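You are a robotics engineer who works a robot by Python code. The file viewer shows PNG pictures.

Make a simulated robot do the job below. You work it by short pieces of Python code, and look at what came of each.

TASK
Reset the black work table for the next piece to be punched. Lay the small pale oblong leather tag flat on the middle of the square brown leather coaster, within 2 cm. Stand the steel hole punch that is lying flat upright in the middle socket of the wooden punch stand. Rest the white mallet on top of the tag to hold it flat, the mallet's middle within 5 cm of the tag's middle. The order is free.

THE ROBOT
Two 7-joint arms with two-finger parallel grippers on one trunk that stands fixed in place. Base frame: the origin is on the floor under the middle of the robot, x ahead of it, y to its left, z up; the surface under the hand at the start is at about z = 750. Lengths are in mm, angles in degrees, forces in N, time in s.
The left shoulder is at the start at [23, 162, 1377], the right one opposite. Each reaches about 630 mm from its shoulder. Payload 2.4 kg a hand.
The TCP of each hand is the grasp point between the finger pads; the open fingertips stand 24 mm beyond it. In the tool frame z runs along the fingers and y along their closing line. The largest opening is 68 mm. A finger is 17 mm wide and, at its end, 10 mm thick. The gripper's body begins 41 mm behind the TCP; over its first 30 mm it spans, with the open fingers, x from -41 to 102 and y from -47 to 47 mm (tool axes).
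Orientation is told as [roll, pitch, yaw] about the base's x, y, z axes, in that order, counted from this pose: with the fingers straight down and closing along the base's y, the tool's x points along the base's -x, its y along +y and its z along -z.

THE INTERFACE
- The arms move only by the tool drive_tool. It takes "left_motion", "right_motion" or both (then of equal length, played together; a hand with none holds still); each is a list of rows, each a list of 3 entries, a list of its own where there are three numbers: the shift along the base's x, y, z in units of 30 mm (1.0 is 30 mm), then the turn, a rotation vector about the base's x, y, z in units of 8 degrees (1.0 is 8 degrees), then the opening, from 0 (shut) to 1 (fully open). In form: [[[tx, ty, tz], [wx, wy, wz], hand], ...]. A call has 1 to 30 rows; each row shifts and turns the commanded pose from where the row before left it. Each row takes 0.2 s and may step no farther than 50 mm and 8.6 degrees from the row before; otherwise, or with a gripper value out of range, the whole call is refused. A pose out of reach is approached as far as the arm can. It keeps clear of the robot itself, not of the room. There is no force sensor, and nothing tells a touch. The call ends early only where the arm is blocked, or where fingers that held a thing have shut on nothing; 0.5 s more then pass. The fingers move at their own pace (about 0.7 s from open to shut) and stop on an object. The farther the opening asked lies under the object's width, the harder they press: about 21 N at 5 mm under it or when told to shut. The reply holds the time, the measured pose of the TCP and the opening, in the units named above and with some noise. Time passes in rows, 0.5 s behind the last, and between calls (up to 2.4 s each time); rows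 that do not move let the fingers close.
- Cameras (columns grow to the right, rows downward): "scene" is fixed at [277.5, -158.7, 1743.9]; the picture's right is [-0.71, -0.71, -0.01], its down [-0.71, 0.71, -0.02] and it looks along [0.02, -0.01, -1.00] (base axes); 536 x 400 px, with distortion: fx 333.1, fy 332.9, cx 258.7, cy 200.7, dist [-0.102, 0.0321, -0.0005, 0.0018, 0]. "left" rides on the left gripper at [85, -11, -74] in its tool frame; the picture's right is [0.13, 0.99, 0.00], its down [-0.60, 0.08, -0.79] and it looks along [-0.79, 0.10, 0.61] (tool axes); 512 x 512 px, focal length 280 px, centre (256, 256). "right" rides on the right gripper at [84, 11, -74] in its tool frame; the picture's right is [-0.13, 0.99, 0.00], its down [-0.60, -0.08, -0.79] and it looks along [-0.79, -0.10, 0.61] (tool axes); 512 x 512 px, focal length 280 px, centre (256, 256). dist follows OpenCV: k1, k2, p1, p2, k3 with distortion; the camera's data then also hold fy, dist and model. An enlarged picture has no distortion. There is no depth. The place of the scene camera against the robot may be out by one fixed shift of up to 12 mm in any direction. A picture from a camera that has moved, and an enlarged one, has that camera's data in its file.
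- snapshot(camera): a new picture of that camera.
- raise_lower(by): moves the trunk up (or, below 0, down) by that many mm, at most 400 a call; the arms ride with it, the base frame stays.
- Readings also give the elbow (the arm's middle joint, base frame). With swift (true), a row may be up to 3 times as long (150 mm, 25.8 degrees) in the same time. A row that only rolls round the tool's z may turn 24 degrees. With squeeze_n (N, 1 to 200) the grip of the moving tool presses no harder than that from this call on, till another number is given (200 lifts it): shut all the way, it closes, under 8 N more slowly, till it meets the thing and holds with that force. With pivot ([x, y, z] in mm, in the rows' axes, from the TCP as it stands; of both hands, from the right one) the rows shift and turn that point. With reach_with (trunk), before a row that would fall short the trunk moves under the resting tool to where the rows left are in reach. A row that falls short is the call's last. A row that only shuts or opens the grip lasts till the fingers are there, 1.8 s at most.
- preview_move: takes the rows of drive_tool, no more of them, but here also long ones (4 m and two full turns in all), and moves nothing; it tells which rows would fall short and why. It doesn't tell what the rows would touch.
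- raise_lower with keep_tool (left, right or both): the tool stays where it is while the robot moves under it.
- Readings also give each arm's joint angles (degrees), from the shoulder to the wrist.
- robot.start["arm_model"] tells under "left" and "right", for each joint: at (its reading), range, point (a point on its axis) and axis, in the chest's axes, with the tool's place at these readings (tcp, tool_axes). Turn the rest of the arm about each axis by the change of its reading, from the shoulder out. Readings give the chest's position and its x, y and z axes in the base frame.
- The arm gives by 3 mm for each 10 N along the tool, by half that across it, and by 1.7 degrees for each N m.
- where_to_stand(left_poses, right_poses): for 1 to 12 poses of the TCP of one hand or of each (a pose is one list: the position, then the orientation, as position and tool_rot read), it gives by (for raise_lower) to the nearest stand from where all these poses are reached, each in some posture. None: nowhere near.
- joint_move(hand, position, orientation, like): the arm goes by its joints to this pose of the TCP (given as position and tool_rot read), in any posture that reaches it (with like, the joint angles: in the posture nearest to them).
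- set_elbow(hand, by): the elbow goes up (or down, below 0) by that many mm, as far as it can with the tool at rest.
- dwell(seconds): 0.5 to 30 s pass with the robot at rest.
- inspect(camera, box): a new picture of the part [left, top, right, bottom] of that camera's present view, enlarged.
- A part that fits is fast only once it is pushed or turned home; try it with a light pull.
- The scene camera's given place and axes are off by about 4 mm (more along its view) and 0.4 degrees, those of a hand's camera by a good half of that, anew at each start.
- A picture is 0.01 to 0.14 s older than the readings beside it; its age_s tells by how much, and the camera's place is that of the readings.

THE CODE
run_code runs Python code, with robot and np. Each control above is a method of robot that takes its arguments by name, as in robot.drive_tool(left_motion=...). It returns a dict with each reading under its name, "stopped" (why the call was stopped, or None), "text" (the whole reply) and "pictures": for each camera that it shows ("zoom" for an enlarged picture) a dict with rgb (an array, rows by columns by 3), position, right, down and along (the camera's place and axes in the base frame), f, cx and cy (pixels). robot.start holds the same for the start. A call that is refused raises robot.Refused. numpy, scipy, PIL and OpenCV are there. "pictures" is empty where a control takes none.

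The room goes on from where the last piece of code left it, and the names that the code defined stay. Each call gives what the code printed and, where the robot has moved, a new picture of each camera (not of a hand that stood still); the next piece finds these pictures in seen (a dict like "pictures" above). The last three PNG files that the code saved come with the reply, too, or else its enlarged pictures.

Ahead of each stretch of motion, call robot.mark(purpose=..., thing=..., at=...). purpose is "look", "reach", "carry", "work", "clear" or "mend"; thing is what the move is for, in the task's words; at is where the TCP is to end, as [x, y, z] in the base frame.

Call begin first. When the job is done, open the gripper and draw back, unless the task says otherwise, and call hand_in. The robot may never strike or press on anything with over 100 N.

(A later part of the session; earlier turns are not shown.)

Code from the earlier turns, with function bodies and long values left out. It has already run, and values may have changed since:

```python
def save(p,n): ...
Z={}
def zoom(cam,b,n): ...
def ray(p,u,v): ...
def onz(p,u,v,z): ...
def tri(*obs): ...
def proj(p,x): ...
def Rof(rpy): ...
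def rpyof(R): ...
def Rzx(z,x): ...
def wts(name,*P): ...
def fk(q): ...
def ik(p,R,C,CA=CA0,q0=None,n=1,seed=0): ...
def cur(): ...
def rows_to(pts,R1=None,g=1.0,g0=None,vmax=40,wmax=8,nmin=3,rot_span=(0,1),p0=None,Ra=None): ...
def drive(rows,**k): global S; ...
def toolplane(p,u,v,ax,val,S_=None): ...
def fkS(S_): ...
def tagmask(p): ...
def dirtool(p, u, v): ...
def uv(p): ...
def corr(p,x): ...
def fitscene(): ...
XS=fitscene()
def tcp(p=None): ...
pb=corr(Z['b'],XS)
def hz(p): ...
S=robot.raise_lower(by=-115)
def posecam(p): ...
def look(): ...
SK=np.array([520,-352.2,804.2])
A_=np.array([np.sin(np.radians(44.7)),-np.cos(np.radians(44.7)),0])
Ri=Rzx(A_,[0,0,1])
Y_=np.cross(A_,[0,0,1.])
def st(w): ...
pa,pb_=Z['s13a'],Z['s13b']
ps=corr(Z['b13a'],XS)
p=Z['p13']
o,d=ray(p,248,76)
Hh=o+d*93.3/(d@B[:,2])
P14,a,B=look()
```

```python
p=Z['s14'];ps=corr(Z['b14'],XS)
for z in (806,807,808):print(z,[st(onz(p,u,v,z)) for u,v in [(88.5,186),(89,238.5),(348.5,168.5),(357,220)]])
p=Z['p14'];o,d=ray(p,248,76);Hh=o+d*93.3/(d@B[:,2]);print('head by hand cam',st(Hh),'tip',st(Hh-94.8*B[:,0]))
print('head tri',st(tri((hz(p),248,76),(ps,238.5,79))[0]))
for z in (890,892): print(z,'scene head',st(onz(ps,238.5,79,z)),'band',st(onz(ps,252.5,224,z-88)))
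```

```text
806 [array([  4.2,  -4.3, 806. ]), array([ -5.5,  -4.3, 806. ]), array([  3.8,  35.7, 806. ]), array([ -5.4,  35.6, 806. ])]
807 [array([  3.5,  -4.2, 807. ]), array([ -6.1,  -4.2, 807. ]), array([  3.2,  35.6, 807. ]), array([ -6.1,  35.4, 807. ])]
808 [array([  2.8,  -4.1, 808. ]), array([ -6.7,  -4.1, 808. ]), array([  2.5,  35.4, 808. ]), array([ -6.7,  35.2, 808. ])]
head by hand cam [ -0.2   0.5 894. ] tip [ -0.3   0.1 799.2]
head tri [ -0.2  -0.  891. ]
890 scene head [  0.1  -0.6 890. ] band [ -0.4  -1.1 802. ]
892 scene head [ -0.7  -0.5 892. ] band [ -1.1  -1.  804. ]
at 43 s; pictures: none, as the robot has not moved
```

```python
robot.mark(purpose='carry',thing='steel hole punch',at=[506,-337.7,829])
c=-0.35*A_+0.45*Y_
rows=[[((c+[0,0,-3])/30).tolist(),[0,0,0],0]]+[[[0,0,-k/30],[0,0,0],0] for k in (5,6,6,6,5,3,2)]
drive(rows)
P15,a,B=look();S15=S;print(np.round(B,4).tolist())
zoom('right',[165,120,335,290],'p15');zoom('scene',[228,80,270,111],'b15');
```

```text
stop None | t 44.6 pos [507.0, -338.1, 830.0] rot [-135.1, 89.5, -0.3] w 6.7 q [65.2, 44.3, -88.6, 75.2, -23.6, -81.4, -62.4] elb [213.5, -310.3, 935.4] chest [39.6, -0.2, 1043.1]
cam tcp [ 507.9 -336.4  831.1] [-148.2   89.5  -13.2] mean [ 506.8 -336.6  831.9]
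[[-0.0078, -0.7075, 0.7066], [0.0018, -0.7067, -0.7076], [1.0, -0.0042, 0.0068]]
at 45 s; pictures: scene, right, p15.png, b15.png
```

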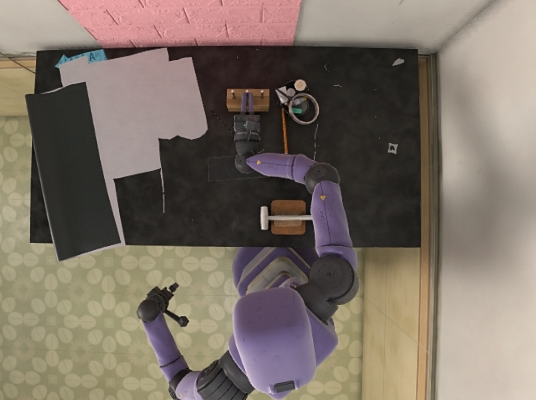

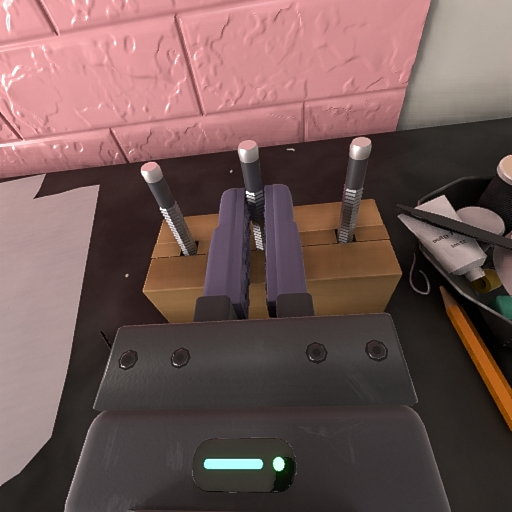

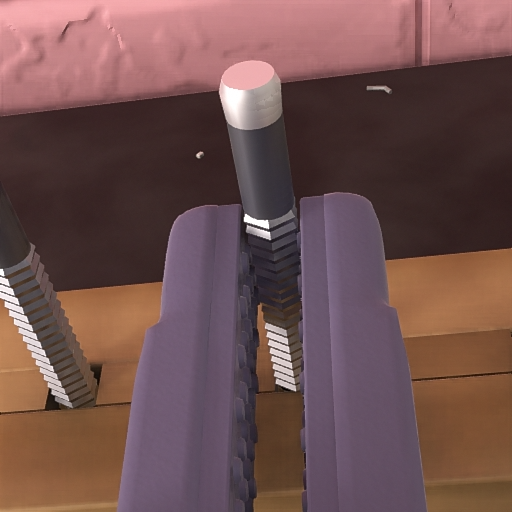

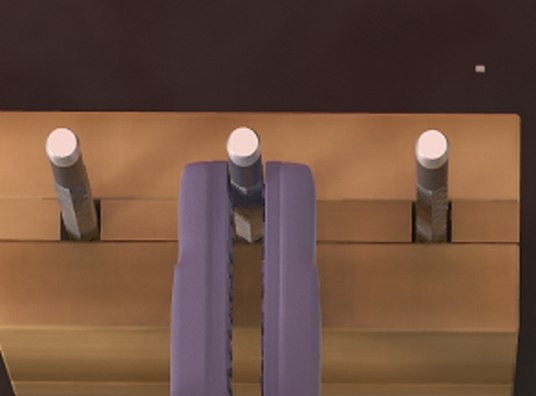

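```python
p=Z['p15'];ps=corr(Z['b15'],XS)
o,d=ray(p,248,76);Hh=o+d*93.3/(d@B[:,2]);print('head by hand cam',st(Hh),'tip',st(Hh-94.8*B[:,0]),'knurl end',st(Hh-56.5*B[:,0]))
print('head tri',st(tri((hz(p),248,76),(ps,243,141.5))[0]))
print('L tri',st(tri((hz(P15),150.5,167.5),(ps,62.5,141.5))[0]),'R tri',st(tri((hz(P15),361,143),(ps,432,144))[0]))
print('L socket',[st(onz(p,u,v,807)) for u,v in [(102,364),(97,406),(45,410)]],'mid',st(onz(p,275,392,807)))
zoom('right',[225,210,295,280],'k15');zoom('right',[130,120,390,270],'k15b');
```

```text
head by hand cam [ -0.6  -2.  860.2] tip [  0.1  -2.4 765.4] knurl end [ -0.2  -2.2 803.7]
head tri [ -1.4  -1.4 857.8]
L tri [ -0.3 -40.4 852.9] R tri [  0.6  39.1 851.9]
L socket [array([  3.5, -36.8, 807. ]), array([ -6. , -36.3, 807. ]), array([ -6. , -45.5, 807. ])] mid [ -6.1  -5.9 807. ]
at 45 s; pictures: k15.png, k15b.png
```

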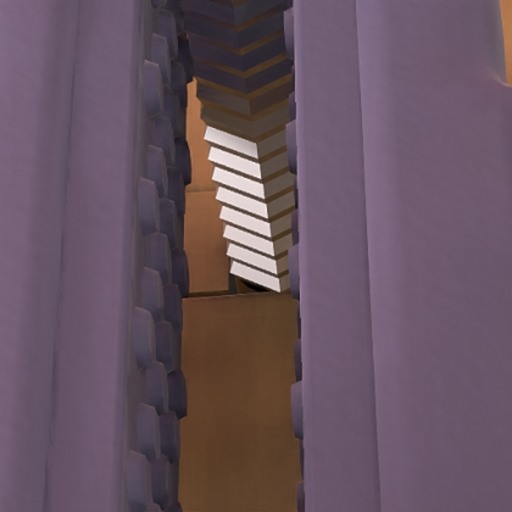

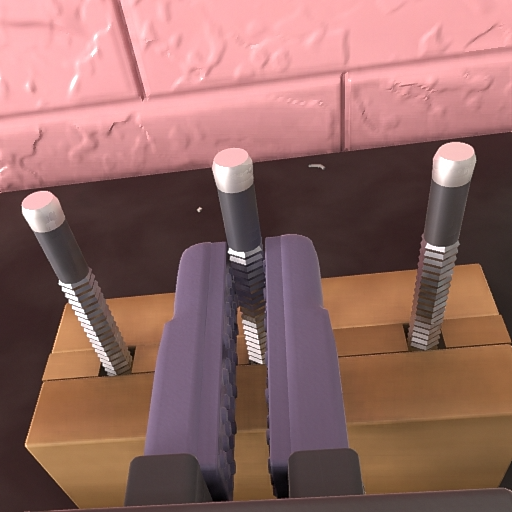

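```python
robot.mark(purpose='work',thing='steel hole punch',at=[507,-338.5,826])
c=1.0*A_+0.5*Y_
rows=[[((c+[0,0,1.0])/30).tolist(),[0,0,0],0]]+[[[0,0,-k/30],[0,0,0],0] for k in (1,1.5,1.5)]
drive(rows)
P16,a,B=look();S16=S;print(np.round(B,4).tolist())
zoom('right',[225,210,295,280],'k16');zoom('right',[130,120,390,270],'k16b');zoom('scene',[228,80,270,111],'b16');
```

```text
stop None | t 45.8 pos [507.2, -337.6, 826.6] rot [-102.6, 89.8, 32.2] w 6.7 q [64.8, 44.1, -88.7, 74.6, -23.6, -81.0, -62.0] elb [214.3, -309.2, 936.2] chest [39.9, -0.3, 1043.0]
cam tcp [ 507.  -336.6  827. ] [-92.4  89.9  42.5] mean [ 506.4 -336.7  827.9]
[[-0.0017, -0.7092, 0.705], [-0.0016, -0.705, -0.7092], [1.0, -0.0023, 0.0001]]
at 46 s; pictures: scene, right, k16.png, k16b.png, b16.png
```

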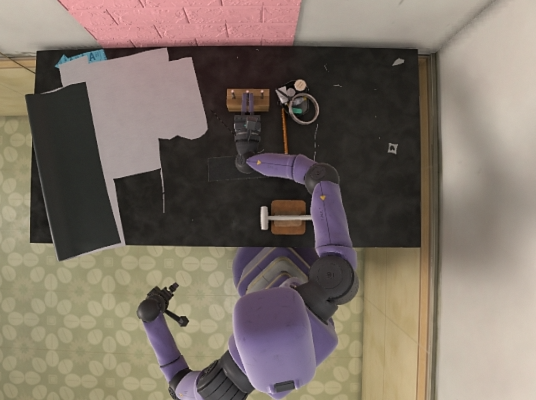

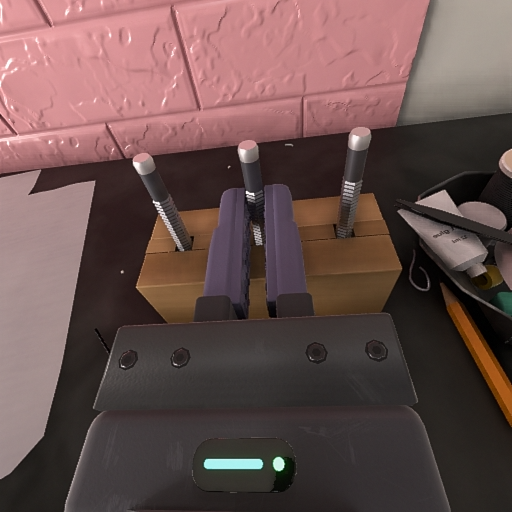

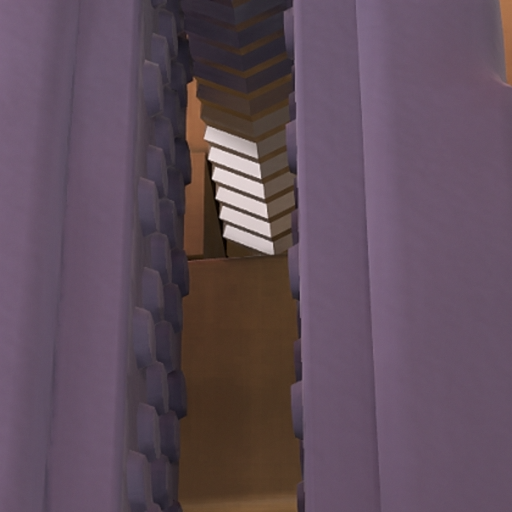

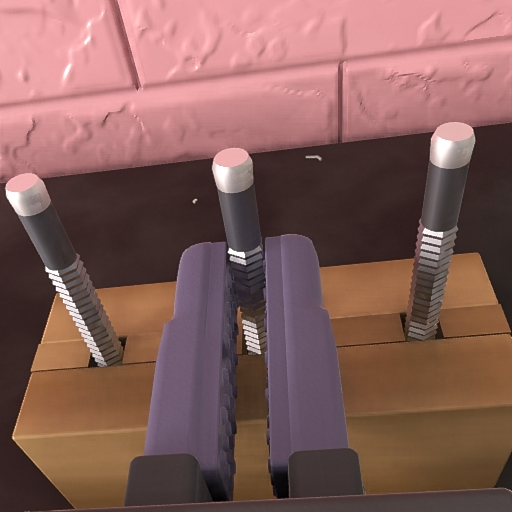

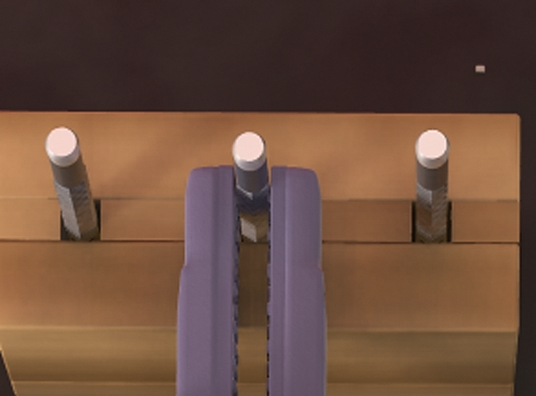

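```python
e=a-70*A_+[0,0,110]
robot.mark(purpose='clear',thing='steel hole punch',at=e.tolist())
p1=a-22*A_+[0,0,6]
rows=[[[0,0,0],[0,0,0],0.33],[((-8*A_+[0,0,1])/30).tolist(),[0,0,0],0.33],[((-14*A_+[0,0,5])/30).tolist(),[0,0,0],0.33]]+rows_to([a-48*A_+[0,0,40],e],Ri,g=1,g0=0.33,vmax=30,p0=p1,Ra=B)
pv=robot.preview_move(right_motion=rows)['text'];print(pv);assert 'every row' in pv
drive(rows)
P17,a,B=look()
zoom('scene',[170,70,370,250],'f_all');zoom('scene',[215,70,285,122],'f_st');zoom('scene',[240,180,345,258],'f_co');
```

```text
every row is in reach
stop None | t 48.3 pos [458.5, -289.3, 936.3] rot [-88.0, 89.7, 46.6] w 68.0 q [74.6, 54.8, -85.1, 112.2, -16.4, -103.3, -81.1] elb [201.9, -341.6, 977.8] chest [40.3, 0.1, 1042.4]
cam tcp [ 457.5 -287.1  937.1] [-84.4  89.7  50.3] mean [ 457.5 -287.8  938. ]
at 48 s; pictures: scene, right, f_all.png, f_st.png, f_co.png
```

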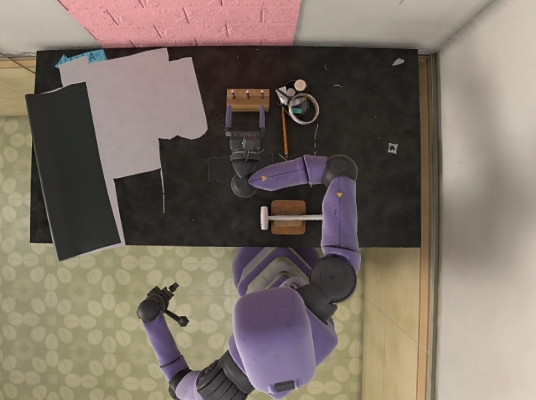

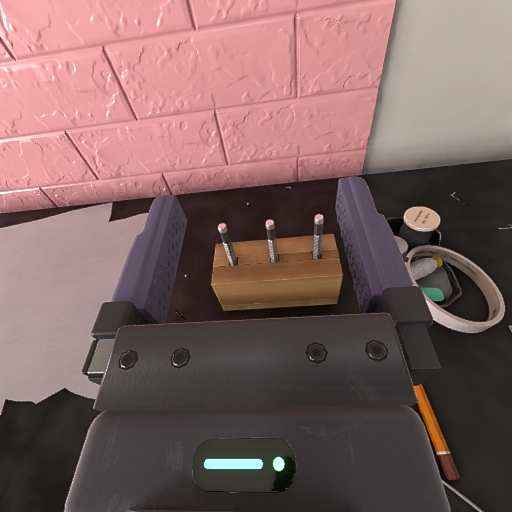

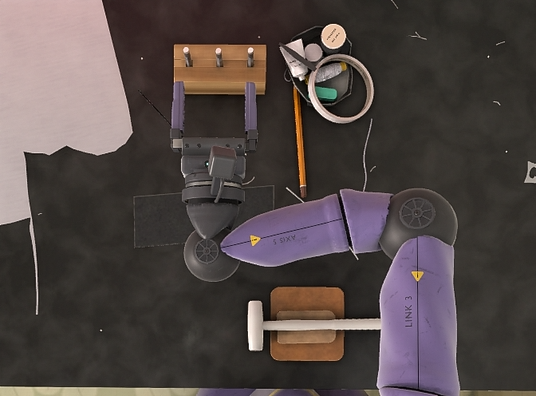

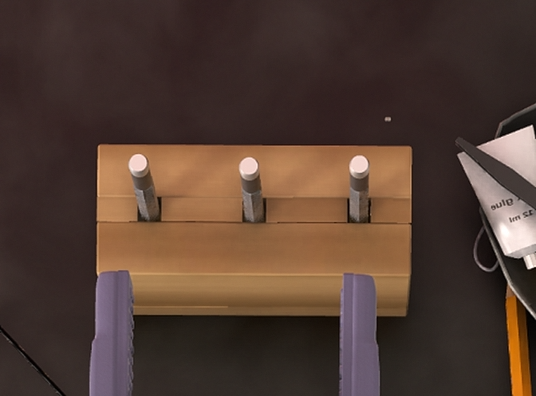

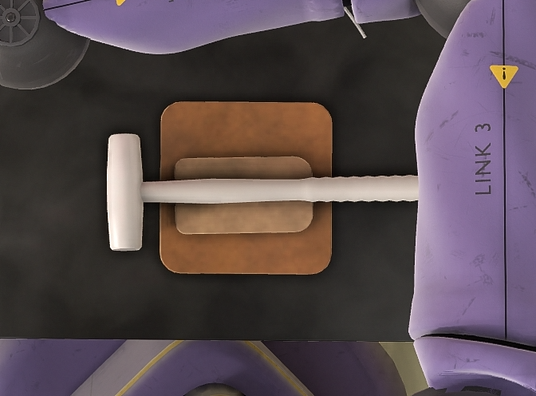

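```python
p=corr(Z['f_co'],XS);q=corr(Z['sc4'],XS)
cc=onz(p,246.5,187.5,754);tc=onz(p,244,195,758)
front=onz(p,107,192,762);end=onz(q,435,184,768);front0=onz(q,118,188,762)
print('tag-coaster',np.linalg.norm((cc-tc)[:2]),'mallet mid-tag',np.linalg.norm(((front+end)/2-tc)[:2]),'mallet drift',np.linalg.norm(front-front0))
print('sheet shift',np.linalg.norm(onz(Z['sm'],111,108,752)-onz(Z['sm2'],126.5,101,752)))
print('tag corner then/now',onz(q,176,225,758),onz(p,175,233.5,758))
zoom('scene',[255,190,325,242],'f_co2');
```

```text
tag-coaster 4.584410798117789 mallet mid-tag 25.976736237382056 mallet drift 0.3257831578451465
sheet shift 10.387500852623472
tag corner then/now [ 206.5 -147.5  758. ] [ 206.8 -148.1  758. ]
at 48 s; pictures: f_co2.png
```

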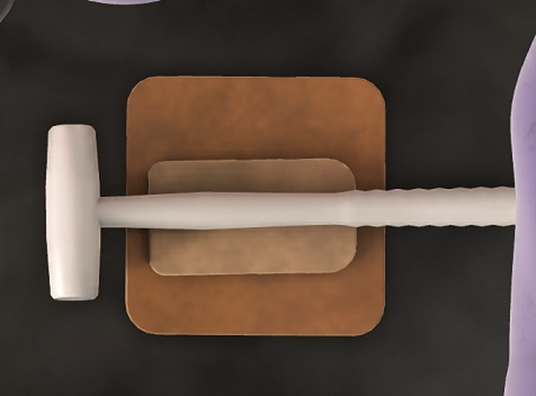

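Request:
hand_in()

```text
Handed in.
```

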